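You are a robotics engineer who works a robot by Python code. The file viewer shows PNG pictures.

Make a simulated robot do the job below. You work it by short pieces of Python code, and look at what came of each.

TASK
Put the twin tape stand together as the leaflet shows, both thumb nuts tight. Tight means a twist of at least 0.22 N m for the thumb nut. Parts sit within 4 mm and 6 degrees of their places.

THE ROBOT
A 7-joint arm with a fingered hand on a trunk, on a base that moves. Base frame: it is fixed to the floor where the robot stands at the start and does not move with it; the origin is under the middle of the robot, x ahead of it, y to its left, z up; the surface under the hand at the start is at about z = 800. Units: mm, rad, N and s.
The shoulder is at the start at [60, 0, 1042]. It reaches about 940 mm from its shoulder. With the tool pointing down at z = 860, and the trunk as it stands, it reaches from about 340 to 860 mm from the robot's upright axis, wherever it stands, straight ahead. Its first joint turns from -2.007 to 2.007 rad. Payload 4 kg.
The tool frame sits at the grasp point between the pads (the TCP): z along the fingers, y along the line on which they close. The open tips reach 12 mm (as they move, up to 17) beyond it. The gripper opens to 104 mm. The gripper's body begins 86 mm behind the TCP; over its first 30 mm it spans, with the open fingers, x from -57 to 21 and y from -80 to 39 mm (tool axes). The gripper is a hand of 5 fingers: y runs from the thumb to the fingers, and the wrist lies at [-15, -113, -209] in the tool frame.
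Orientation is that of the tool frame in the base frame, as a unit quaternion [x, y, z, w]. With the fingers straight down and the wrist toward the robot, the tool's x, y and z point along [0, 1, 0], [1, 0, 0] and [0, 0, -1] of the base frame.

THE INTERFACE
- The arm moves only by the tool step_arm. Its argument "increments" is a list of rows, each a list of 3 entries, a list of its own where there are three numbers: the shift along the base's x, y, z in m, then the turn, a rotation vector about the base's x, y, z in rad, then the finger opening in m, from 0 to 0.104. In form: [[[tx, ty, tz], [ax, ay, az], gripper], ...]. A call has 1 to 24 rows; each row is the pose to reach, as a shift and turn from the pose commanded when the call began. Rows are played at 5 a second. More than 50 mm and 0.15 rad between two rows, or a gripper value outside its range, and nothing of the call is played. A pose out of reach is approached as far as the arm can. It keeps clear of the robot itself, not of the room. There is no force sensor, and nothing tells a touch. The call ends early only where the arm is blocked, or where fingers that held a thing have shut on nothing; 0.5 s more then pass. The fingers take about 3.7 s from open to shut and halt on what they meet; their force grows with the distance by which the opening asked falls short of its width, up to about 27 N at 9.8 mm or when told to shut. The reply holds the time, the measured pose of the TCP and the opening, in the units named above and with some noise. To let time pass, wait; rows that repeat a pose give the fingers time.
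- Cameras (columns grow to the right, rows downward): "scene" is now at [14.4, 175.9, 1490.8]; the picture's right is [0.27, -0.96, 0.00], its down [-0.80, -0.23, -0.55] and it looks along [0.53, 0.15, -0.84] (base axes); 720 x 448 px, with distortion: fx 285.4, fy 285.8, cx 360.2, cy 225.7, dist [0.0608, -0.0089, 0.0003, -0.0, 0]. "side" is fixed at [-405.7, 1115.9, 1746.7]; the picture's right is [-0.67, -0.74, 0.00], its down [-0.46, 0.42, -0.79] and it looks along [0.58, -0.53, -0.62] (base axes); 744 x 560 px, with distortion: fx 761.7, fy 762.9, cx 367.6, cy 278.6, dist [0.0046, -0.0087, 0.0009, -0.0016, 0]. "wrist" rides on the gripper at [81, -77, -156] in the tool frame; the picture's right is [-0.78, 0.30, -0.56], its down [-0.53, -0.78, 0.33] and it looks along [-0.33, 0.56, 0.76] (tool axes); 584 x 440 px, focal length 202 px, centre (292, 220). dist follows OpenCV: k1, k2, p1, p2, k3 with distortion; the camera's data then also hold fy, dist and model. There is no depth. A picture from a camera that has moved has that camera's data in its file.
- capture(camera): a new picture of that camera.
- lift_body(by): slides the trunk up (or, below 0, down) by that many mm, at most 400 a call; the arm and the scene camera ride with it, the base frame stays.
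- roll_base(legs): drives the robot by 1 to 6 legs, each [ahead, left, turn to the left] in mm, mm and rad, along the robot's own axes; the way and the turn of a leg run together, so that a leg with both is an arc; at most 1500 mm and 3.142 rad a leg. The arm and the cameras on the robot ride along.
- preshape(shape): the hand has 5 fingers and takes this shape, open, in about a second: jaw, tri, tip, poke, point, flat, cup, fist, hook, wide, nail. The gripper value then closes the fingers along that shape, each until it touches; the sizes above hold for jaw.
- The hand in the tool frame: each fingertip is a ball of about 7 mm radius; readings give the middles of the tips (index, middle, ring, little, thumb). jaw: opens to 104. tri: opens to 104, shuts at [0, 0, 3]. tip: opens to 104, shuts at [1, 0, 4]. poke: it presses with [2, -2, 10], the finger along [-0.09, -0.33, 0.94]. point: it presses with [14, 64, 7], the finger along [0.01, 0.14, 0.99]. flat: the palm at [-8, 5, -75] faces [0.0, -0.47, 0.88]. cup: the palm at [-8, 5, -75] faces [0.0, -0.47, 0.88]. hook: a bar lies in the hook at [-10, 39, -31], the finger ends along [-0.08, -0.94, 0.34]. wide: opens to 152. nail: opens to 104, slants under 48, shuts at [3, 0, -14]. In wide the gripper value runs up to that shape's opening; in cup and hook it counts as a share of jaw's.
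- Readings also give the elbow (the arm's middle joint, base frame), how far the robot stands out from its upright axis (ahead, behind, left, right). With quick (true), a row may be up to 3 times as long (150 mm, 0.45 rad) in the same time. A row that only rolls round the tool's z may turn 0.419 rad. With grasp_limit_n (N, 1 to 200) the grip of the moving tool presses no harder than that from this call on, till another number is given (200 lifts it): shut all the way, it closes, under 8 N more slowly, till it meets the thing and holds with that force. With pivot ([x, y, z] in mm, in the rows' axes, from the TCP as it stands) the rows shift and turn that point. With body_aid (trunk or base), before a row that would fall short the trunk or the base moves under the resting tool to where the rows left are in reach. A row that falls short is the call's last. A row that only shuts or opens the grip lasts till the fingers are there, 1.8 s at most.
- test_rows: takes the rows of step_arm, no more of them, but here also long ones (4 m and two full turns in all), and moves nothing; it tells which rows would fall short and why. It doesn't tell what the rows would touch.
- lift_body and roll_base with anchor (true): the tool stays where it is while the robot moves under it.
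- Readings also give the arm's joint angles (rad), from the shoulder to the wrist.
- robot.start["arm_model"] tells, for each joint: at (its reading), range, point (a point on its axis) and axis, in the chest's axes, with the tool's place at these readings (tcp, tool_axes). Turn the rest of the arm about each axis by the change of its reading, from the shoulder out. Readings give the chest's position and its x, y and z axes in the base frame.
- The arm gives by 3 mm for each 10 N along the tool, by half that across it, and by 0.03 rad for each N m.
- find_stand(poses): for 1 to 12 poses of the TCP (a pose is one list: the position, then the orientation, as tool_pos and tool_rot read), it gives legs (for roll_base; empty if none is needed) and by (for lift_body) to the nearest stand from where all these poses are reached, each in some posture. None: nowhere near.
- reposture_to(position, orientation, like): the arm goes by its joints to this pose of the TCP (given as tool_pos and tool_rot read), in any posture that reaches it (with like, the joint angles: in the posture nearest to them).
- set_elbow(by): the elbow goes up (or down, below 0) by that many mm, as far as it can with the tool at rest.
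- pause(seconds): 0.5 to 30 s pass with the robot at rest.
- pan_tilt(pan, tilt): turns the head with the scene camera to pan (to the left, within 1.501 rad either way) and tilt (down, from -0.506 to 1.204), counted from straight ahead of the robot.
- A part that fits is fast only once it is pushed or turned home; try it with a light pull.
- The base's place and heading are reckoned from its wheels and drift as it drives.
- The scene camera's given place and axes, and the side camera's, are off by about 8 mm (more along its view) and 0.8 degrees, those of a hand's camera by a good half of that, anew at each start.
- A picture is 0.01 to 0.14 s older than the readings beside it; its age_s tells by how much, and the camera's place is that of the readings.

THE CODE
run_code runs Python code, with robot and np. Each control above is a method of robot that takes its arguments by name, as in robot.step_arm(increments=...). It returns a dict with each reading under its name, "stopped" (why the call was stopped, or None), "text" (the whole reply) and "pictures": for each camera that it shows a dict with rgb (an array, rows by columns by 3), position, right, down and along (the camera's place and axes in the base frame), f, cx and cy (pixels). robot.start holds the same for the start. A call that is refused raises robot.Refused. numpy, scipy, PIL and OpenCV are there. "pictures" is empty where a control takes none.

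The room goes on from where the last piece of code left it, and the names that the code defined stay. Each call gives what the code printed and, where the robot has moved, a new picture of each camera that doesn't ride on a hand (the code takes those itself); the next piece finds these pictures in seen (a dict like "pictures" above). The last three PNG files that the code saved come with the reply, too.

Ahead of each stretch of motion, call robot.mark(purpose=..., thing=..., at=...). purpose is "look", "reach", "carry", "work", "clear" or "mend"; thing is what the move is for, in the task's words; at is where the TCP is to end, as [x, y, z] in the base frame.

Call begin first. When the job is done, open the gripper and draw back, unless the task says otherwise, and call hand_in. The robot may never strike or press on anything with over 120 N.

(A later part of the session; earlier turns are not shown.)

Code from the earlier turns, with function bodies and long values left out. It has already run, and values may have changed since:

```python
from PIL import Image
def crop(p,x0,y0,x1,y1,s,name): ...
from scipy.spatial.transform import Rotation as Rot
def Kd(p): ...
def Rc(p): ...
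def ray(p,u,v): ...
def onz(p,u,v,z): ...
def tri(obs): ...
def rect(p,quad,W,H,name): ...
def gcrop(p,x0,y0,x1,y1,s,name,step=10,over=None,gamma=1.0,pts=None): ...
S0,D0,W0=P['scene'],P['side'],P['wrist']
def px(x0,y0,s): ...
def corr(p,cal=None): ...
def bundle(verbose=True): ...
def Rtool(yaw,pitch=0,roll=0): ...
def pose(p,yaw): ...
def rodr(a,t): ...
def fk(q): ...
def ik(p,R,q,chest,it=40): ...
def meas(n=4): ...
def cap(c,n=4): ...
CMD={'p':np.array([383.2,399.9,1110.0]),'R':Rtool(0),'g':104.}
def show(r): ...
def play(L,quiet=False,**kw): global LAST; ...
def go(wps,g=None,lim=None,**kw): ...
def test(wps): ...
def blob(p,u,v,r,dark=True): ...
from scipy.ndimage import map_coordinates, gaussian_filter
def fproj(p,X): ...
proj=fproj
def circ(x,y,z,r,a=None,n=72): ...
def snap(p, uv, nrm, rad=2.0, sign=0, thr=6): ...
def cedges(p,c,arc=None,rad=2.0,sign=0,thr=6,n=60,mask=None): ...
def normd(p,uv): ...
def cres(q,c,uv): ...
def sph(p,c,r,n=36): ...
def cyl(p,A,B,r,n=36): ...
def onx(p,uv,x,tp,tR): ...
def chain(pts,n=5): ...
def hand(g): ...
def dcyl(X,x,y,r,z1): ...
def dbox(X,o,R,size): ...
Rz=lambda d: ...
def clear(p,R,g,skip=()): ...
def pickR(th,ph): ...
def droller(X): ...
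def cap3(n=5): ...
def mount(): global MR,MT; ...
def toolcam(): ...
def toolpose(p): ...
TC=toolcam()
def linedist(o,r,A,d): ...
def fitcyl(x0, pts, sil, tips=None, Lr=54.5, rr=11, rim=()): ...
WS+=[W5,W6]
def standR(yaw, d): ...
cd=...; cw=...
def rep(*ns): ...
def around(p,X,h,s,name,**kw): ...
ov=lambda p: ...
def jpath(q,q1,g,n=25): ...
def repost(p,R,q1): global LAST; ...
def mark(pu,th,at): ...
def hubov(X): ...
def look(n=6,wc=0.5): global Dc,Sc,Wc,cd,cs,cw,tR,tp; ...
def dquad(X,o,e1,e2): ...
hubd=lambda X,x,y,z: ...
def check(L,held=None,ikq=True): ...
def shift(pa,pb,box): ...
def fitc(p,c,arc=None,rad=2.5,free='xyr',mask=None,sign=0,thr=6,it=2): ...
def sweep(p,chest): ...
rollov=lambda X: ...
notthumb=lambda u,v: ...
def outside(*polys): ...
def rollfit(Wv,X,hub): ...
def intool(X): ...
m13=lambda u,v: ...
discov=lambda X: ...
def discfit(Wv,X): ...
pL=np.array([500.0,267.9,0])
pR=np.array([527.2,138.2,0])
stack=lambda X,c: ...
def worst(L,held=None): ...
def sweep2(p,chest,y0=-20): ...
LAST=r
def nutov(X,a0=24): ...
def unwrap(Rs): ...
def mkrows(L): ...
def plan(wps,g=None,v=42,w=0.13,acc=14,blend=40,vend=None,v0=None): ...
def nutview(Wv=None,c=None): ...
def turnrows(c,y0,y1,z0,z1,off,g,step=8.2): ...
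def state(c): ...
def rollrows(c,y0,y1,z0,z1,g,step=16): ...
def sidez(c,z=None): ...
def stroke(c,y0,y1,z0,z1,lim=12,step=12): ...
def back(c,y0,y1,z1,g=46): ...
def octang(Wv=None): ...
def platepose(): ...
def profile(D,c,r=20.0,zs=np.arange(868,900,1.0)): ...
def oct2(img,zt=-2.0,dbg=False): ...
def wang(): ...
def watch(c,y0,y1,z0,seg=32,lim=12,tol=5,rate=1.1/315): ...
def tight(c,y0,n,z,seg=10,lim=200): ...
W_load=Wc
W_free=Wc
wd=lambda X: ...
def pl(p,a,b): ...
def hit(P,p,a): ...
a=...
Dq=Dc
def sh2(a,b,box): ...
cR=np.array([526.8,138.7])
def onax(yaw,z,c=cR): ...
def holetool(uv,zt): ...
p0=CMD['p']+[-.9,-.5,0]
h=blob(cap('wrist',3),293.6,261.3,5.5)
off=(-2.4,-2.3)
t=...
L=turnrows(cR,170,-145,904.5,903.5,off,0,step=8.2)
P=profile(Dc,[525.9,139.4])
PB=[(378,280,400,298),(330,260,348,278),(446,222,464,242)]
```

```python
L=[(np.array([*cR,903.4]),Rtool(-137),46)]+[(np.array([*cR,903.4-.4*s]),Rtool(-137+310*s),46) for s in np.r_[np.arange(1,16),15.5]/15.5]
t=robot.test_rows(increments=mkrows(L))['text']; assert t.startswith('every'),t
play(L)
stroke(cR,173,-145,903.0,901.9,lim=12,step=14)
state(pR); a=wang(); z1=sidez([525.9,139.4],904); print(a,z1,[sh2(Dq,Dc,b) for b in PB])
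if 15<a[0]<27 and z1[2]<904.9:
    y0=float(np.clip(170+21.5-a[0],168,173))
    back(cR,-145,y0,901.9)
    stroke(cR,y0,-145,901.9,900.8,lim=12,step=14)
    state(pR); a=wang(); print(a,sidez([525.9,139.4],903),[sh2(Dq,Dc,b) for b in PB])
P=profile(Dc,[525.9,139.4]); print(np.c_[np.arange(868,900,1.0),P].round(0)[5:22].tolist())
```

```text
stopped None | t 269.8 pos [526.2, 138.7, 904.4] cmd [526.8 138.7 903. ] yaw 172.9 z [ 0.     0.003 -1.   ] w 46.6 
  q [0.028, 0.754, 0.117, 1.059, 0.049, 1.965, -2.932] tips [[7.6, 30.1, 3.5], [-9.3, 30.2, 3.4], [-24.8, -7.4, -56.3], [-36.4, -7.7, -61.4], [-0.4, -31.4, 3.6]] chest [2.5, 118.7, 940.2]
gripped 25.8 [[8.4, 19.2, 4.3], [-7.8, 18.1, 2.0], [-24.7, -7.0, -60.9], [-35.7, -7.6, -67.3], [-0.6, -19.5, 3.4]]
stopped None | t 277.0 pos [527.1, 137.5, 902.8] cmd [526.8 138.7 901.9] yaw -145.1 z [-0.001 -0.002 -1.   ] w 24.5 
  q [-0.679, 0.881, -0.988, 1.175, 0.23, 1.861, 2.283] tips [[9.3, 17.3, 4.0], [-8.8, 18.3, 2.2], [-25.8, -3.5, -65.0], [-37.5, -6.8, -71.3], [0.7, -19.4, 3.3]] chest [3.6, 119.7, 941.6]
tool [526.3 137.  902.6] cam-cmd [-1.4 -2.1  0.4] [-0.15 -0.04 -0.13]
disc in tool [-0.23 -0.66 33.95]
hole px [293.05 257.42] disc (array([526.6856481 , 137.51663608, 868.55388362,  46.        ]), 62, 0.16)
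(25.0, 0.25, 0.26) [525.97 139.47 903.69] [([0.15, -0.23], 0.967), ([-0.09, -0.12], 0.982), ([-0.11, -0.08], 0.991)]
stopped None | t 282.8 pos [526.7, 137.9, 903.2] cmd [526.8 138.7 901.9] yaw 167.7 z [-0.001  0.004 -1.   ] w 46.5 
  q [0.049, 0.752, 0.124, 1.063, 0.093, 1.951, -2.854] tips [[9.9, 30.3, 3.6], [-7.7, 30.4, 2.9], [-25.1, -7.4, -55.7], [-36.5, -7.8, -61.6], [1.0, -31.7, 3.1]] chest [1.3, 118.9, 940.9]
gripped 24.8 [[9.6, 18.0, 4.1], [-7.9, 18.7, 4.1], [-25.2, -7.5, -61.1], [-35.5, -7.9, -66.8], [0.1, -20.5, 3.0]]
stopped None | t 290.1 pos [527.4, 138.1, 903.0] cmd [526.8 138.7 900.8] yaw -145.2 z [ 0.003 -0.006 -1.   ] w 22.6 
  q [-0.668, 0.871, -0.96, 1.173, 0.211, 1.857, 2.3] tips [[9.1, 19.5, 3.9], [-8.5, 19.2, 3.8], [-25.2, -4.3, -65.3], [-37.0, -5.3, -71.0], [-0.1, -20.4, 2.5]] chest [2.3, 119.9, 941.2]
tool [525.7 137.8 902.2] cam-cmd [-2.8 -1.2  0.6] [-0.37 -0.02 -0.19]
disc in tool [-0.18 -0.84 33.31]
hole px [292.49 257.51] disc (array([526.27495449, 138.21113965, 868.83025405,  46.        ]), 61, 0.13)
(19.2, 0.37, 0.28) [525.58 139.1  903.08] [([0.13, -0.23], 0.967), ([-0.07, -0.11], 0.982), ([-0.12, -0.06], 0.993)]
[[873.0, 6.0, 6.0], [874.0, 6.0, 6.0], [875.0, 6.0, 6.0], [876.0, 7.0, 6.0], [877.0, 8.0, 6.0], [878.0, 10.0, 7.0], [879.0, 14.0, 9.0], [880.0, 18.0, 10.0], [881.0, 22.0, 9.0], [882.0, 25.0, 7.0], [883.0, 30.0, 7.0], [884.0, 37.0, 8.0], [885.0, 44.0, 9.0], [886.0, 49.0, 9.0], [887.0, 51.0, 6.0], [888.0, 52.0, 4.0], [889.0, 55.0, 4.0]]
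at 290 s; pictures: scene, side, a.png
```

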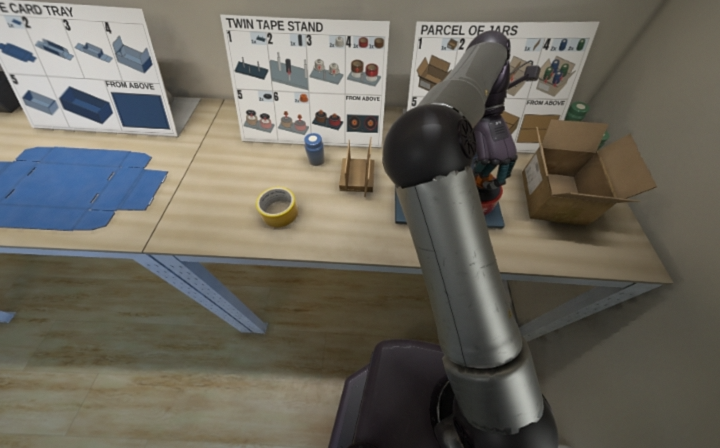

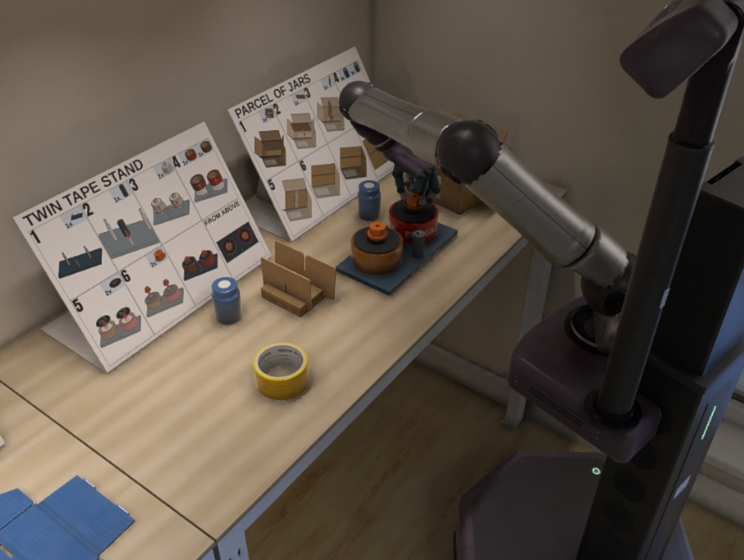

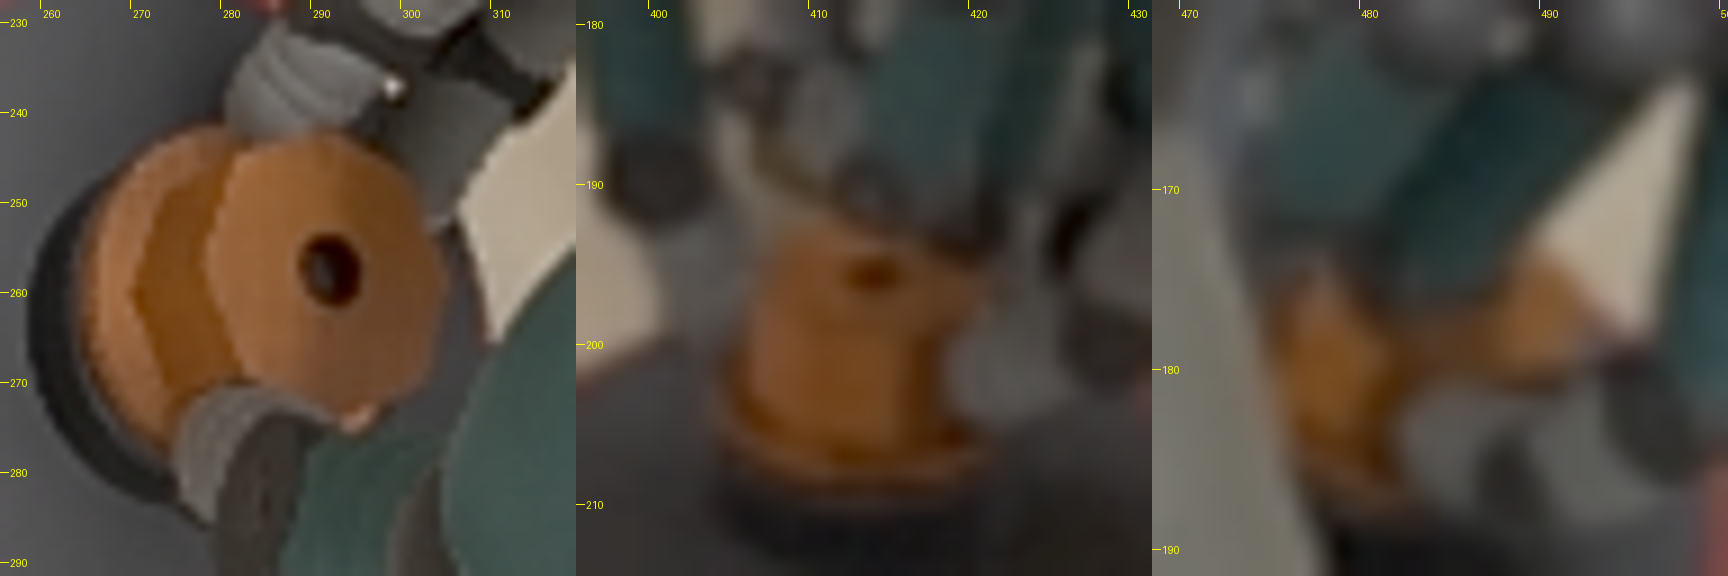

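```python
mark('work','thumb nut',[*cR,899.7])
back(cR,-145,171.5,900.8)
stroke(cR,171.5,-145,900.8,899.7,lim=12,step=14)
state(pR); a=wang(); print(a,sidez([525.9,139.4],902),'left',sidez([498.6,268.4],900),[sh2(Dq,Dc,b) for b in PB])
P=profile(Dc,[525.9,139.4]); print(np.c_[np.arange(868,900,1.0),P].round(0)[5:22].tolist())
```

```text
stopped None | t 295.9 pos [526.5, 138.0, 903.1] cmd [526.8 138.7 900.8] yaw 171.4 z [-0.004  0.002 -1.   ] w 46.7 
  q [0.056, 0.761, 0.161, 1.058, 0.042, 1.96, -2.896] tips [[8.7, 30.5, 4.2], [-9.2, 30.7, 3.9], [-25.0, -7.0, -54.8], [-36.8, -8.2, -61.8], [-0.8, -32.7, 2.8]] chest [3.9, 119.9, 941.7]
gripped 23.6 [[9.9, 17.3, 4.9], [-8.8, 18.3, 3.2], [-25.2, -6.8, -61.4], [-35.9, -7.3, -66.7], [0.3, -21.2, 3.5]]
stopped None | t 303.2 pos [525.7, 137.8, 900.0] cmd [526.8 138.7 899.7] yaw -145.0 z [-0.001 -0.006 -1.   ] w 23.3 
  q [-0.665, 0.866, -0.946, 1.178, 0.204, 1.85, 2.306] tips [[8.8, 16.8, 4.7], [-9.1, 17.9, 2.7], [-25.2, -3.9, -66.4], [-36.9, -5.5, -71.6], [0.5, -20.5, 3.3]] chest [3.7, 120.3, 941.5]
tool [525.3 138.1 899.8] cam-cmd [-1.9 -0.4 -0.1] [-0.26  0.1  -0.1 ]
disc in tool [-1.08 -0.46 31.18]
hole px [293.03 257.83] disc (array([526.1336205 , 138.86018549, 868.01304415,  46.        ]), 62, 0.17)
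(19.9, 0.33, 0.33) [525.61 139.12 902.94] left [498.65 268.46 901.14] [([0.19, -0.21], 0.964), ([-0.07, -0.1], 0.983), ([-0.1, -0.09], 0.993)]
[[873.0, 6.0, 6.0], [874.0, 6.0, 6.0], [875.0, 6.0, 6.0], [876.0, 7.0, 6.0], [877.0, 9.0, 6.0], [878.0, 11.0, 7.0], [879.0, 16.0, 8.0], [880.0, 23.0, 11.0], [881.0, 29.0, 12.0], [882.0, 35.0, 12.0], [883.0, 42.0, 13.0], [884.0, 45.0, 11.0], [885.0, 48.0, 8.0], [886.0, 49.0, 5.0], [887.0, 50.0, 3.0], [888.0, 52.0, 2.0], [889.0, 57.0, 4.0]]
at 303 s; pictures: scene, side, a.png
```

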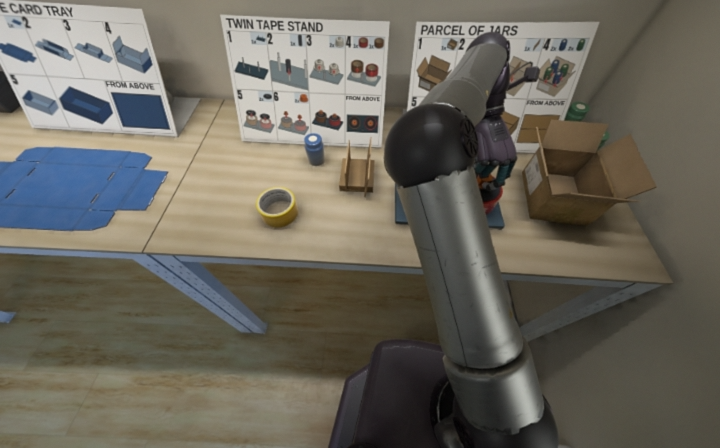

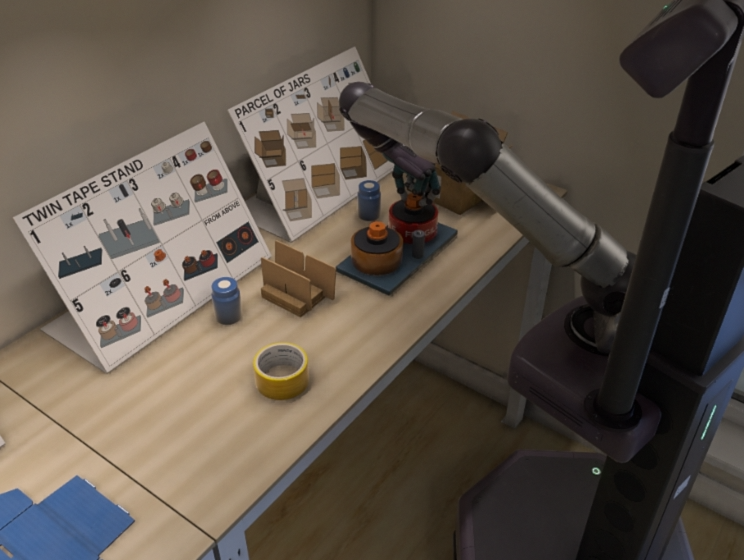

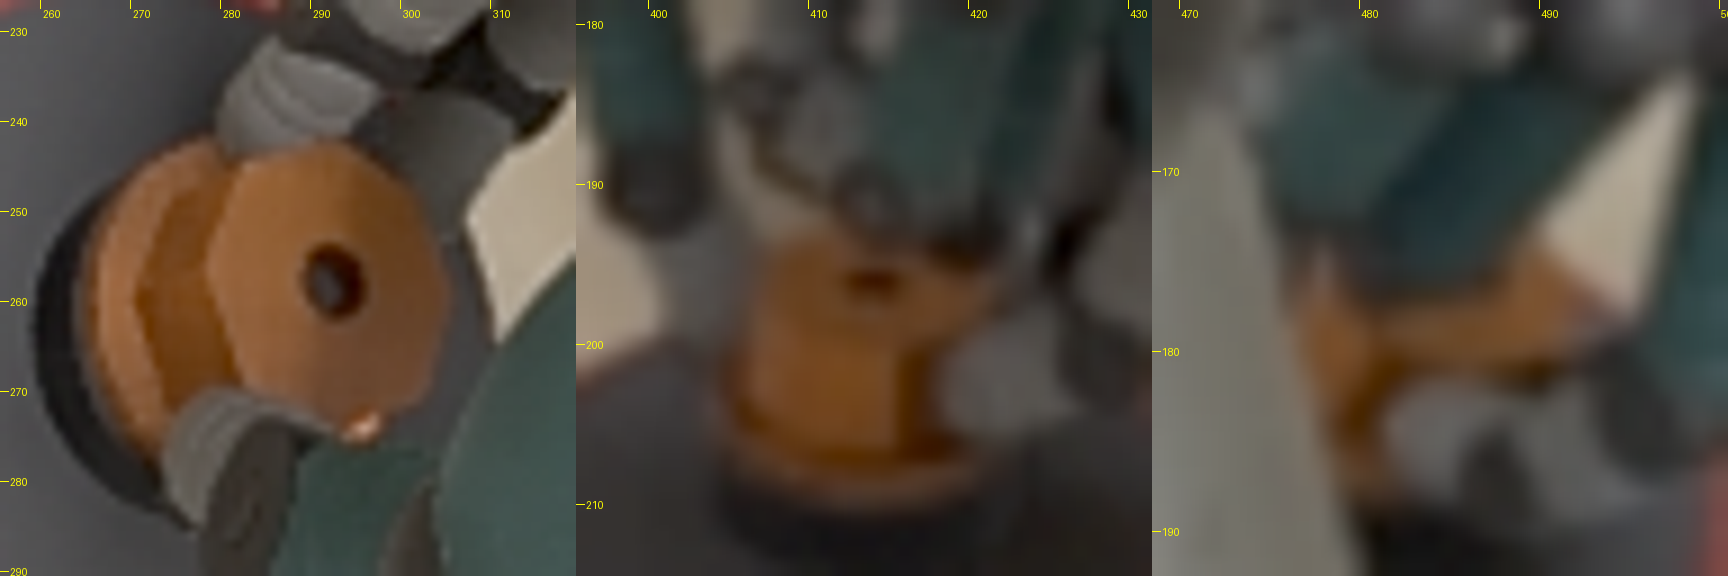

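```python
mark('work','thumb nut',[*cR,898.6])
back(cR,-145,171.5,899.7)
stroke(cR,171.5,-5,899.7,899.1,lim=12,step=14)
a=wang(); print(a)
yy,zz=-5,899.1
if 16<a[0]<25 and abs(LAST['fingertips'][4][0])<2.5:
    yy,zz=watch(cR,-5,-145,899.1,seg=35)
state(pR); print(yy,zz,[sh2(Dq,Dc,b) for b in PB])
P=profile(Dc,[525.9,139.4]); print(np.c_[np.arange(868,900,1.0),P].round(0)[5:22].tolist())
```

```text
stopped None | t 309.1 pos [527.2, 137.5, 901.7] cmd [526.8 138.7 899.7] yaw 171.4 z [ 0.001 -0.002 -1.   ] w 47.0 
  q [0.063, 0.759, 0.173, 1.065, 0.033, 1.951, -2.889] tips [[7.1, 31.1, 4.2], [-8.3, 30.1, 3.8], [-24.9, -7.0, -56.3], [-35.6, -7.8, -61.9], [-0.1, -31.5, 3.1]] chest [3.9, 119.8, 942.1]
gripped 24.1 [[9.4, 17.8, 4.1], [-8.2, 18.8, 4.6], [-25.5, -6.1, -61.6], [-36.1, -6.8, -68.0], [0.2, -19.8, 3.2]]
stopped None | t 314.5 pos [526.4, 137.6, 899.4] cmd [526.8 138.7 899.1] yaw -5.1 z [ 0.     0.003 -1.   ] w 23.7 
  q [-0.421, 0.155, -0.417, 1.96, -0.012, 0.396, 0.129] tips [[9.4, 17.8, 4.1], [-8.2, 18.8, 4.6], [-26.1, -3.5, -65.2], [-36.7, -6.1, -70.1], [0.2, -19.8, 3.2]] chest [0.6, 119.4, 940.9]
(26.5, 0.33, 0.15)
tool [526.9 137.1 898.8] cam-cmd [ 0.7 -2.2 -0.9] [0.12 0.09 0.  ]
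disc in tool [ 0.67 -0.51 31.38]
hole px [293.08 258.01] disc (array([526.45518524, 137.78344311, 867.3358489 ,  46.        ]), 69, 0.16)
-5 899.1 [([0.19, 0.01], 0.974), ([-0.0, -0.02], 1.0), ([-0.22, -0.15], 0.971)]
[[873.0, 10.0, 10.0], [874.0, 10.0, 10.0], [875.0, 10.0, 10.0], [876.0, 12.0, 10.0], [877.0, 16.0, 11.0], [878.0, 22.0, 13.0], [879.0, 31.0, 17.0], [880.0, 43.0, 21.0], [881.0, 54.0, 24.0], [882.0, 65.0, 23.0], [883.0, 75.0, 23.0], [884.0, 86.0, 23.0], [885.0, 96.0, 24.0], [886.0, 104.0, 25.0], [887.0, 107.0, 24.0], [888.0, 108.0, 21.0], [889.0, 104.0, 16.0]]
at 315 s; pictures: scene, side, a.png
```

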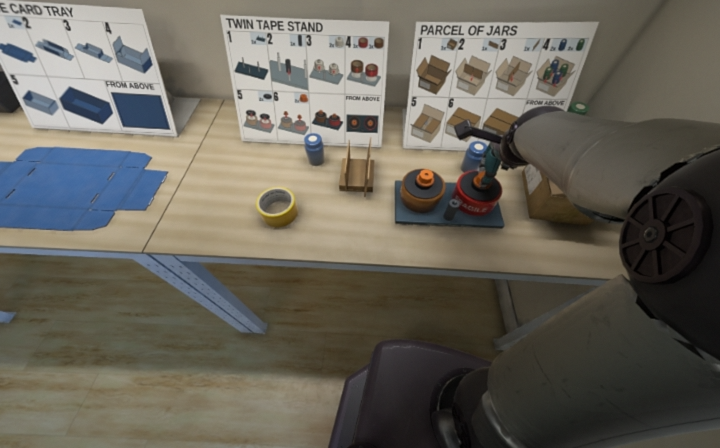

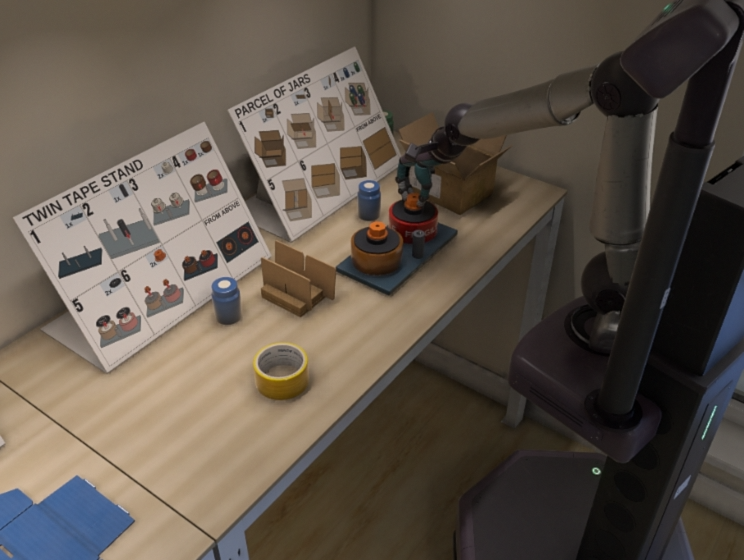

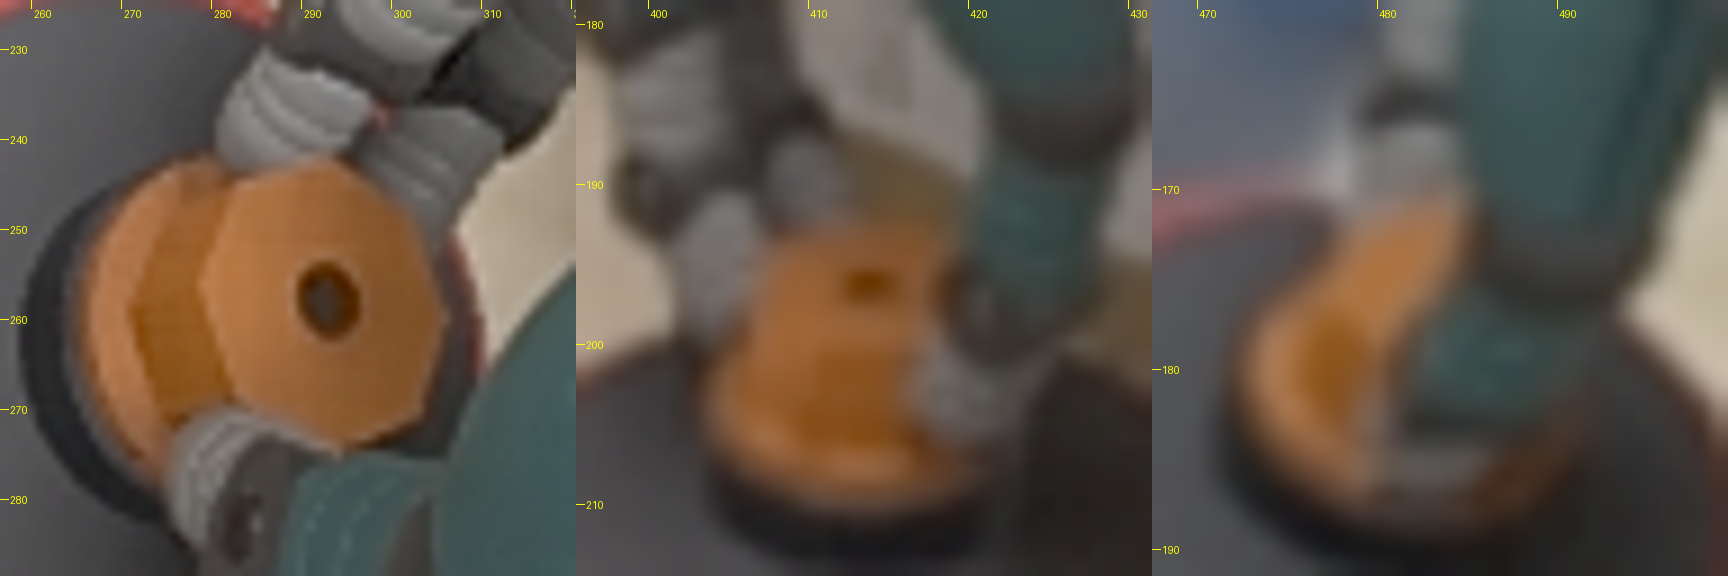

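```python
def oct2(img,zt=-2.0,dbg=False):
    q=corr(TC); F=gaussian_filter((img[...,0].astype(float)-img[...,2])/(img.sum(2)+30.),0.6)
    u0,v0=blob({'img':np.repeat((img[...,:1].astype(float)-img[...,2:]),3,2)},293.5,257.5,5.8)
    r=ray(q,u0,v0); c=q['position']+r*(zt-q['position'][2])/r[2]
    A=np.radians(np.arange(0,360,2.0)); rs=np.arange(11.5,19.01,0.1); out=[]
    for a in A:
        U=proj(q,np.c_[c[0]+rs*np.cos(a),c[1]+rs*np.sin(a),np.full(len(rs),zt)])
        ia=np.degrees(np.arctan2(U[40,1]-v0,U[40,0]-u0))
        if not -115<ia<75: continue
        v=map_coordinates(F,[U[:,1],U[:,0]],order=1); hi=v[:8].mean(); lo=v[-25:].min(); k=np.where(v<(hi+lo)/2)[0]
        if len(k)==0 or k[0]==0: continue
        k=k[0]; t=(v[k-1]-(hi+lo)/2)/(v[k-1]-v[k]); out.append((a,rs[k-1]+.1*t))
    a,rr=np.array(out).T
    M=np.c_[np.ones(len(a)),np.cos(a),np.sin(a),np.cos(2*a),np.sin(2*a),np.cos(8*a),np.sin(8*a)]
    x=np.linalg.lstsq(M,rr,rcond=None)[0]
    return round(float(np.degrees(np.arctan2(x[6],x[5]))/8%45),1),round(float(np.hypot(x[5],x[6])),2),round(float((M@x-rr).std()),2)
print([oct2(w['img']) for w in WS[-6:]],'left',oct2(W_load['img']),oct2(W_free['img']))
yy,zz=watch(cR,-5,-145,899.1,seg=35,tol=4.5)
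state(pR); print(yy,zz,[sh2(Dq,Dc,b) for b in PB])
```

```text
[(6.5, 0.14, 0.59), (30.9, 0.08, 0.33), (39.2, 0.07, 0.23), (15.9, 0.16, 0.26), (22.4, 0.18, 0.22), (28.6, 0.25, 0.23)] left (24.0, 0.17, 0.15) (18.0, 0.25, 0.18)
start (28.4, 0.25, 0.22)
yaw -40 ang (23.9, 0.16, 0.16) d -4.5 w 23.2 lag -0.1 [[9.4, 17.8, 4.1], [-8.2, 18.8, 4.6], [0.2, -19.8, 3.2]]
yaw -75 ang (5.7, 0.26, 0.24) d -18.2 w 21.6 lag 0.29 [[9.4, 17.8, 4.1], [-8.4, 17.6, 4.7], [-2.8, -19.8, 2.7]]
tool [525.4 137.3 899.3] cam-cmd [-2.1 -1.6  0.3] [-0.33  0.15  0.29]
disc in tool [ 0.63 -1.09 31.49]
hole px [293.   257.49] disc (array([525.59541138, 138.29018379, 867.69533806,  46.        ]), 69, 0.12)
-75 898.8555555555555 [([0.21, -0.27], 0.946), ([-0.06, -0.03], 0.997), ([-0.33, -0.19], 0.957)]
at 317 s; pictures: scene, side, a.png
```

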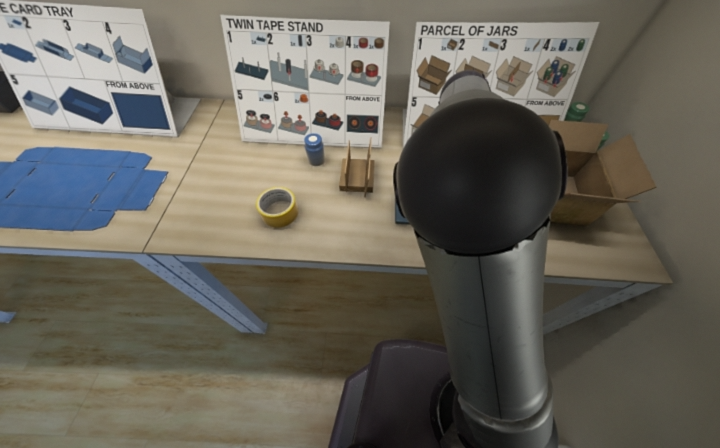

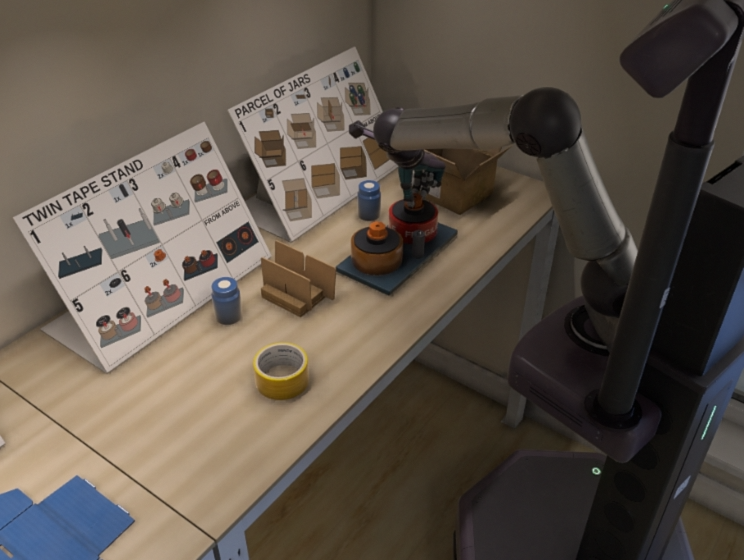

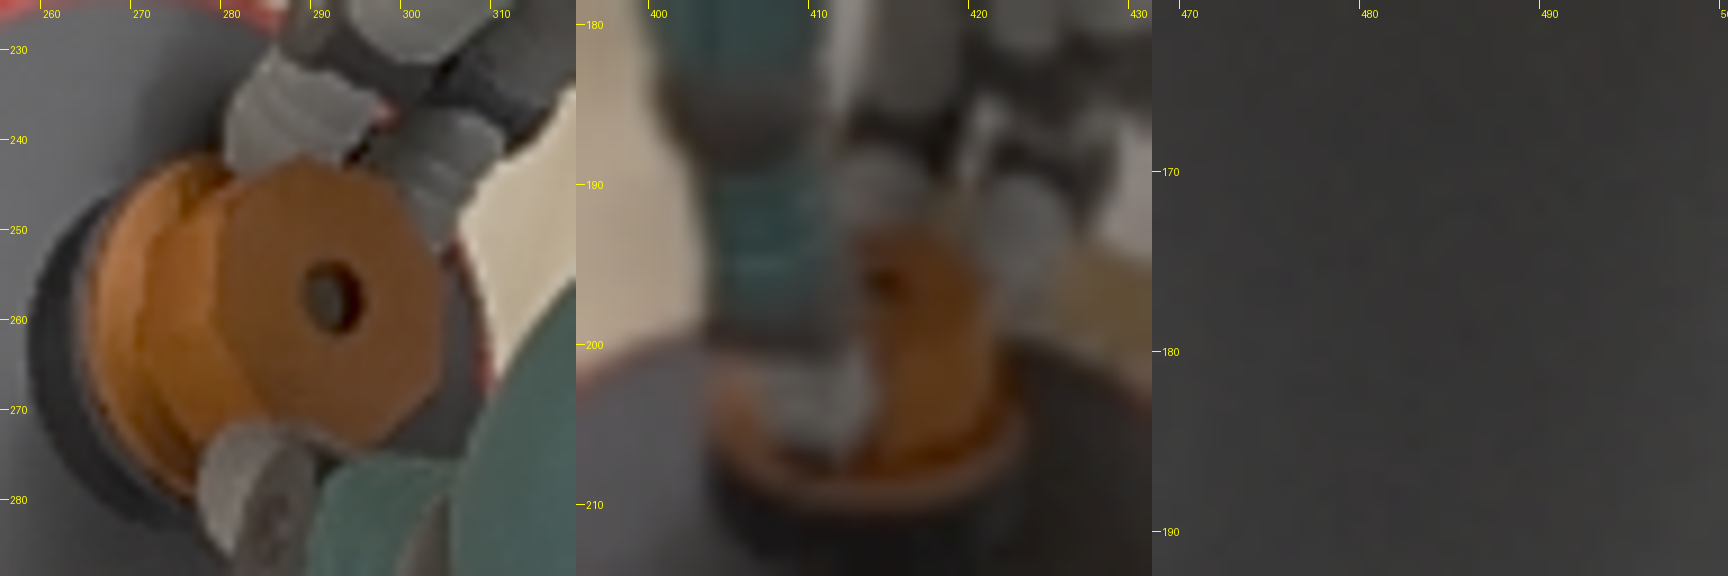

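```python
mark('work','thumb nut',[*cR,zz]); Dref=Dc; ims=[]; y=yy
for yn in (-100,-125,-145):
    n=4; r=play([(np.array([*cR,898.6]),Rtool(y+(yn-y)*s),0) for s in np.arange(1,n+1)/n],quiet=True,grasp_limit_n=200); y=yn
    look(3,wc=0); lag=np.degrees((Rot.from_quat(r['tool_rot'])*CMD['R'].inv()).as_rotvec())[2]
    s=[sh2(Dref,Dc,b) for b in PB]
    print(y,wang(),'w',r['width'],'lag',round(lag,2),[r['fingertips'][i] for i in (0,1,4)],s)
    ims.append(gcrop(cw,257,226,321,290,9,None,gamma=.65))
    if lag>0.95 or max(np.abs(a[0]).max() for a in s if a)>1: break
im=Image.new('RGB',(576*3,576))
for i,a in enumerate(ims): im.paste(a,(576*i,0))
im.save('a.png')
```

```text
tool [526.6 137.2 898.7] cam-cmd [-0.3 -1.9 -0.2] [-0.12  0.07  0.24]
-100 (1.5, 0.44, 0.26) w 18.3 lag 0.24 [[8.0, 16.9, 3.7], [-9.5, 16.9, 2.6], [-3.9, -19.4, 1.5]] [([-0.14, -0.0], 0.99), ([0.08, -0.05], 0.988), ([0.04, 0.11], 0.994)]
tool [526.3 137.5 899.5] cam-cmd [-0.9 -1.   1.2] [-0.37  0.18  0.89]
-125 (44.0, 0.45, 0.28) w 17.7 lag 0.92 [[8.0, 16.9, 3.7], [-10.4, 17.0, 4.0], [-5.0, -19.1, 2.3]] [([-0.14, 0.01], 0.989), ([-0.06, -0.11], 0.985), ([0.06, 0.11], 0.989)]
tool [526.4 136.3 900. ] cam-cmd [-1.  -2.5  0.8] [-0.37  0.33  1.02]
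-145 (34.8, 0.22, 0.22) w 16.8 lag 1.1 [[8.2, 15.3, 4.2], [-8.3, 16.3, 3.6], [-9.9, -18.2, 2.0]] [([-0.09, 0.02], 0.995), ([-0.06, -0.06], 0.988), ([0.08, 0.15], 0.983)]
at 321 s; pictures: scene, side, a.png
```

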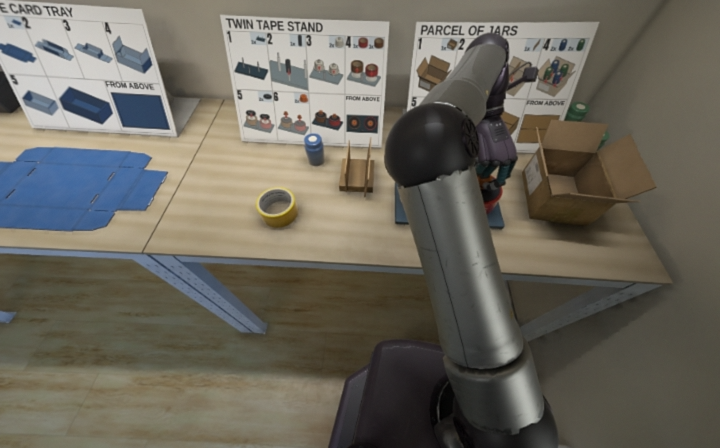

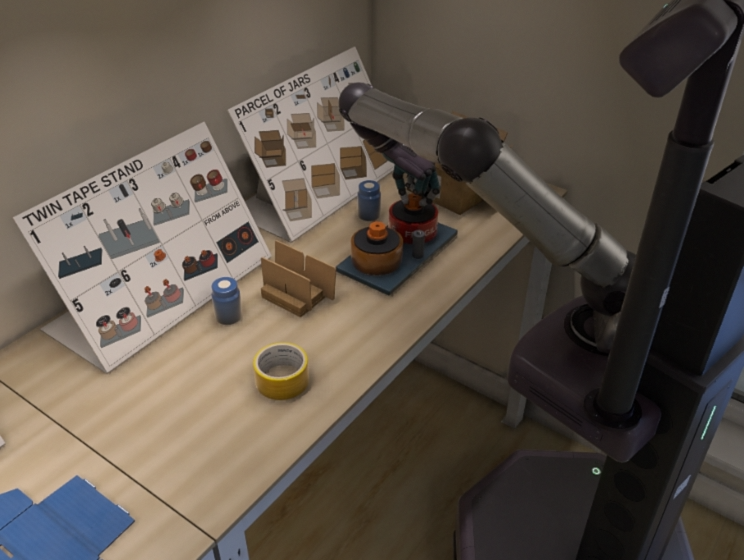

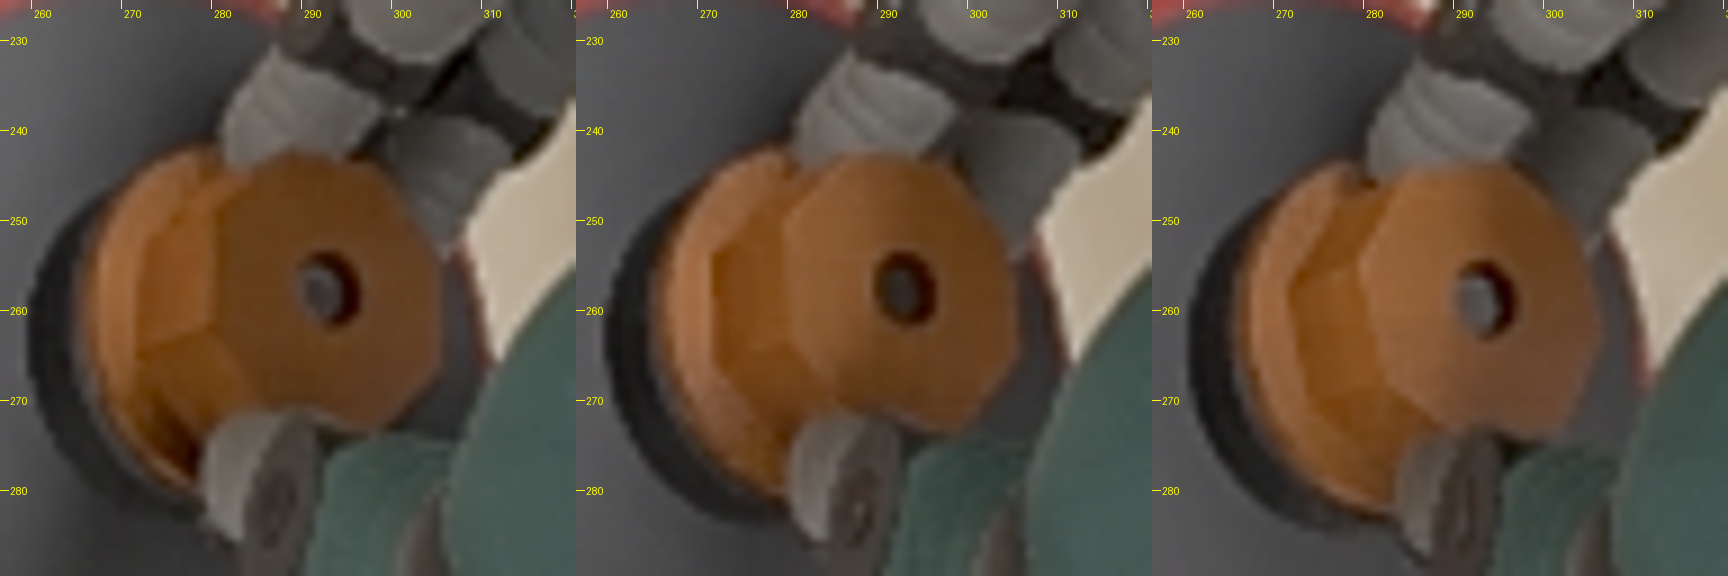

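```python
L_load=LAST
mark('clear','thumb nut',[480,150,1030])
play([(CMD['p'],CMD['R'],48)])
state(pR); L_free=LAST
print('drot',np.degrees((Rot.from_quat(L_load['tool_rot'])*Rot.from_quat(L_free['tool_rot']).inv()).as_rotvec()))
ta,Ra=toolpose(WS[-2]); tb,Rb=toolpose(WS[-1]); print('cam',ta-tb,np.degrees((Ra*Rb.inv()).as_rotvec()),wang())
L=plan([([*cR,945],-143),([470,130,1020],-90)],g=80,blend=30)
print(len(L),worst(L),robot.test_rows(increments=mkrows(L))['text'])
```

```text
stopped None | t 322.2 pos [527.1, 137.9, 899.7] cmd [526.8 138.7 898.6] yaw -145.1 z [-0.005 -0.002 -1.   ] w 48.3 
  q [-0.656, 0.867, -0.934, 1.173, 0.199, 1.855, 2.309] tips [[9.3, 30.4, 3.4], [-8.7, 30.6, 3.8], [-24.5, -6.6, -55.2], [-34.8, -7.6, -62.1], [-0.5, -31.7, 3.2]] chest [2.1, 119.7, 942.9]
tool [526.7 137.3 899.8] cam-cmd [-0.4 -1.9  1.3] [-0.17  0.29 -0.06]
disc in tool [-0.11 -0.44 31.96]
hole px [293.92 257.07] disc (array([526.93781826, 137.60261176, 867.96120287,  46.        ]), 57, 0.13)
drot [-0.3061565  -0.09578849  1.22943835]
cam [-0.59907283 -0.55957611 -0.49298094] [-0.20021097  0.04043252  1.08469084] (30.4, 0.33, 0.17)
11 {} every row is in reach
fingertips at the last pose, as now bent (base frame): [[479.0, 98.0, 1017.0], [461.0, 98.0, 1017.0], [445.0, 136.0, 1076.0], [434.0, 137.0, 1083.0], [471.0, 161.0, 1018.0]]
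at 322 s; pictures: scene, side, a.png
```

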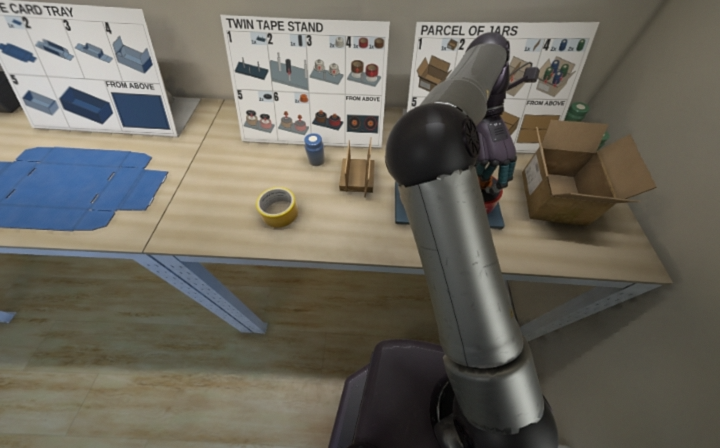

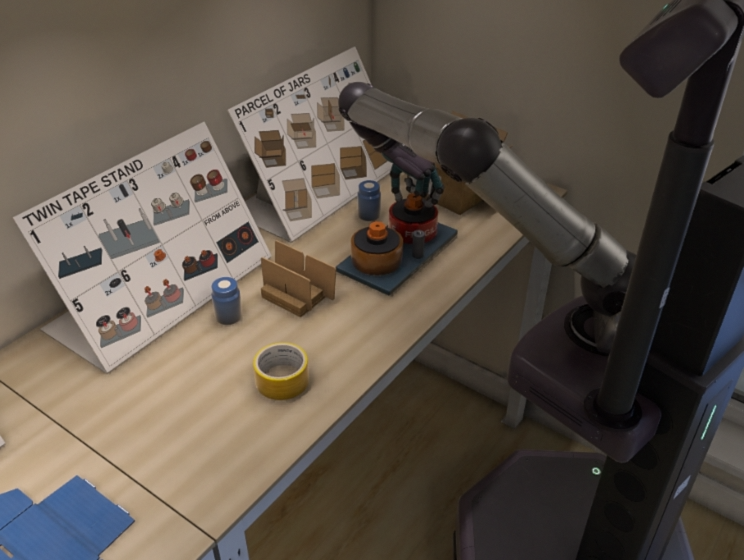

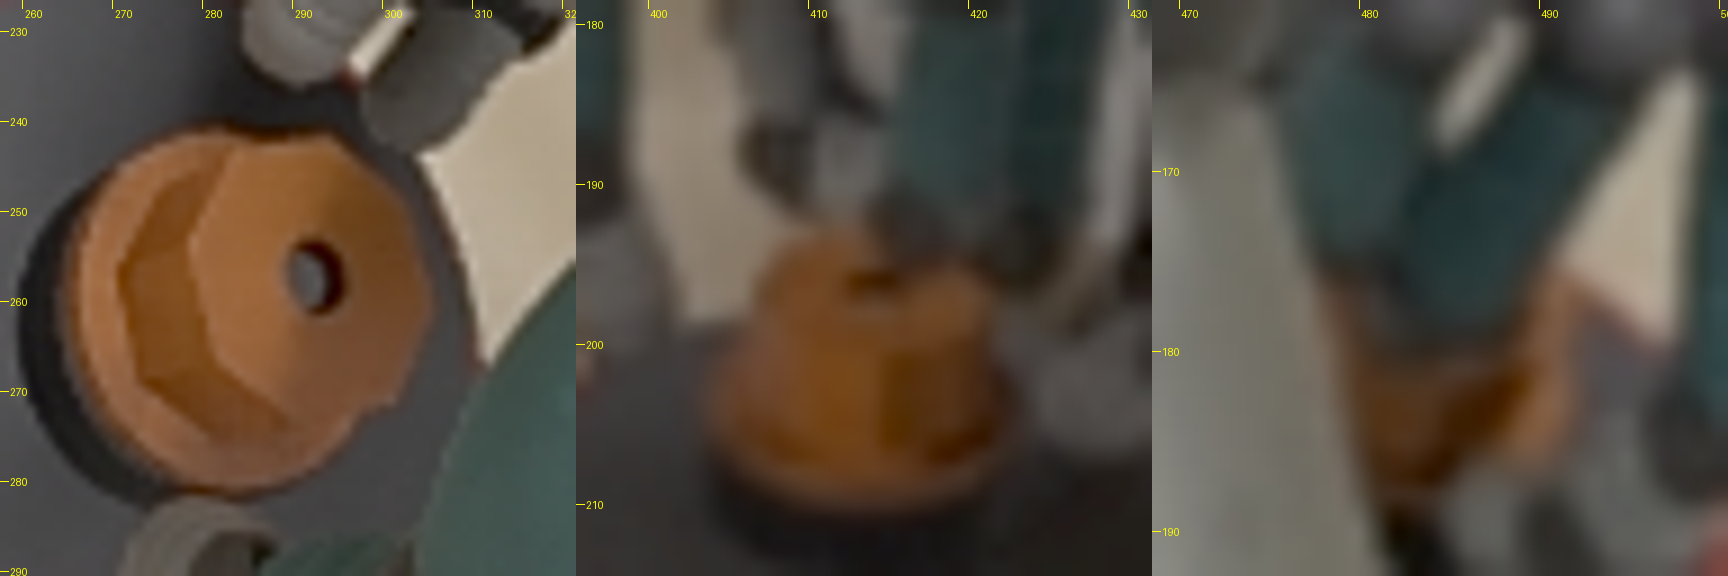

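```python
L=plan([([*cR,945],-143),([450,120,1030],-95)],g=104,blend=30)
w=worst(L); t=robot.test_rows(increments=mkrows(L))['text']; print(w,t[:30]); assert t.startswith('every') and min(list(w.values())+[99])>10
mark('clear','thumb nut',[450,120,1030])
play(L); look(6)
Image.fromarray(Wc['rgb']).resize((1168,880),Image.BICUBIC).save('a.png')
gcrop(cd,325,175,475,300,8,'b.png',gamma=.65)
Image.fromarray(np.hstack([D0['rgb'][30:440,0:600],Dc['rgb'][30:440,0:600]])).resize((1800,615),Image.BICUBIC).save('c.png')
print(sidez([498.6,268.4],901),sidez([525.9,139.4],901))
for c in (pL,pR): print(fitc(Dc,[c[0]-1.3,c[1]+.8,868,46.0],rad=2,free='xyz'))
```

```text
{} every row is in reach
fingerti
stopped None | t 324.8 pos [450.8, 119.4, 1029.3] cmd [ 450.  120. 1030.] yaw -95.2 z [ 0.002  0.002 -1.   ] w 102.8 
  q [-1.105, 0.244, -0.984, 1.555, -0.424, 1.592, 1.801] tips [[8.1, 56.9, 2.6], [-9.2, 59.0, 3.5], [-24.5, -6.6, -55.2], [-34.8, -7.6, -62.1], [0.5, -60.1, 0.4]] chest [1.3, 119.6, 941.8]
tool [ 450.1  119.4 1029.7] cam-cmd [-0.5 -1.7 -0.4] [ 0.19 -0.08 -0.16]
[498.64 268.44 901.13] [526.09 139.58 900.98]
(array([467.7465448 , 299.80406865, 899.02833842,  46.        ]), 92, 0.19)
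(array([517.8955856 , 148.71016713, 874.61360377,  46.        ]), 103, 0.15)
at 325 s; pictures: scene, side, a.png, b.png, c.png
```

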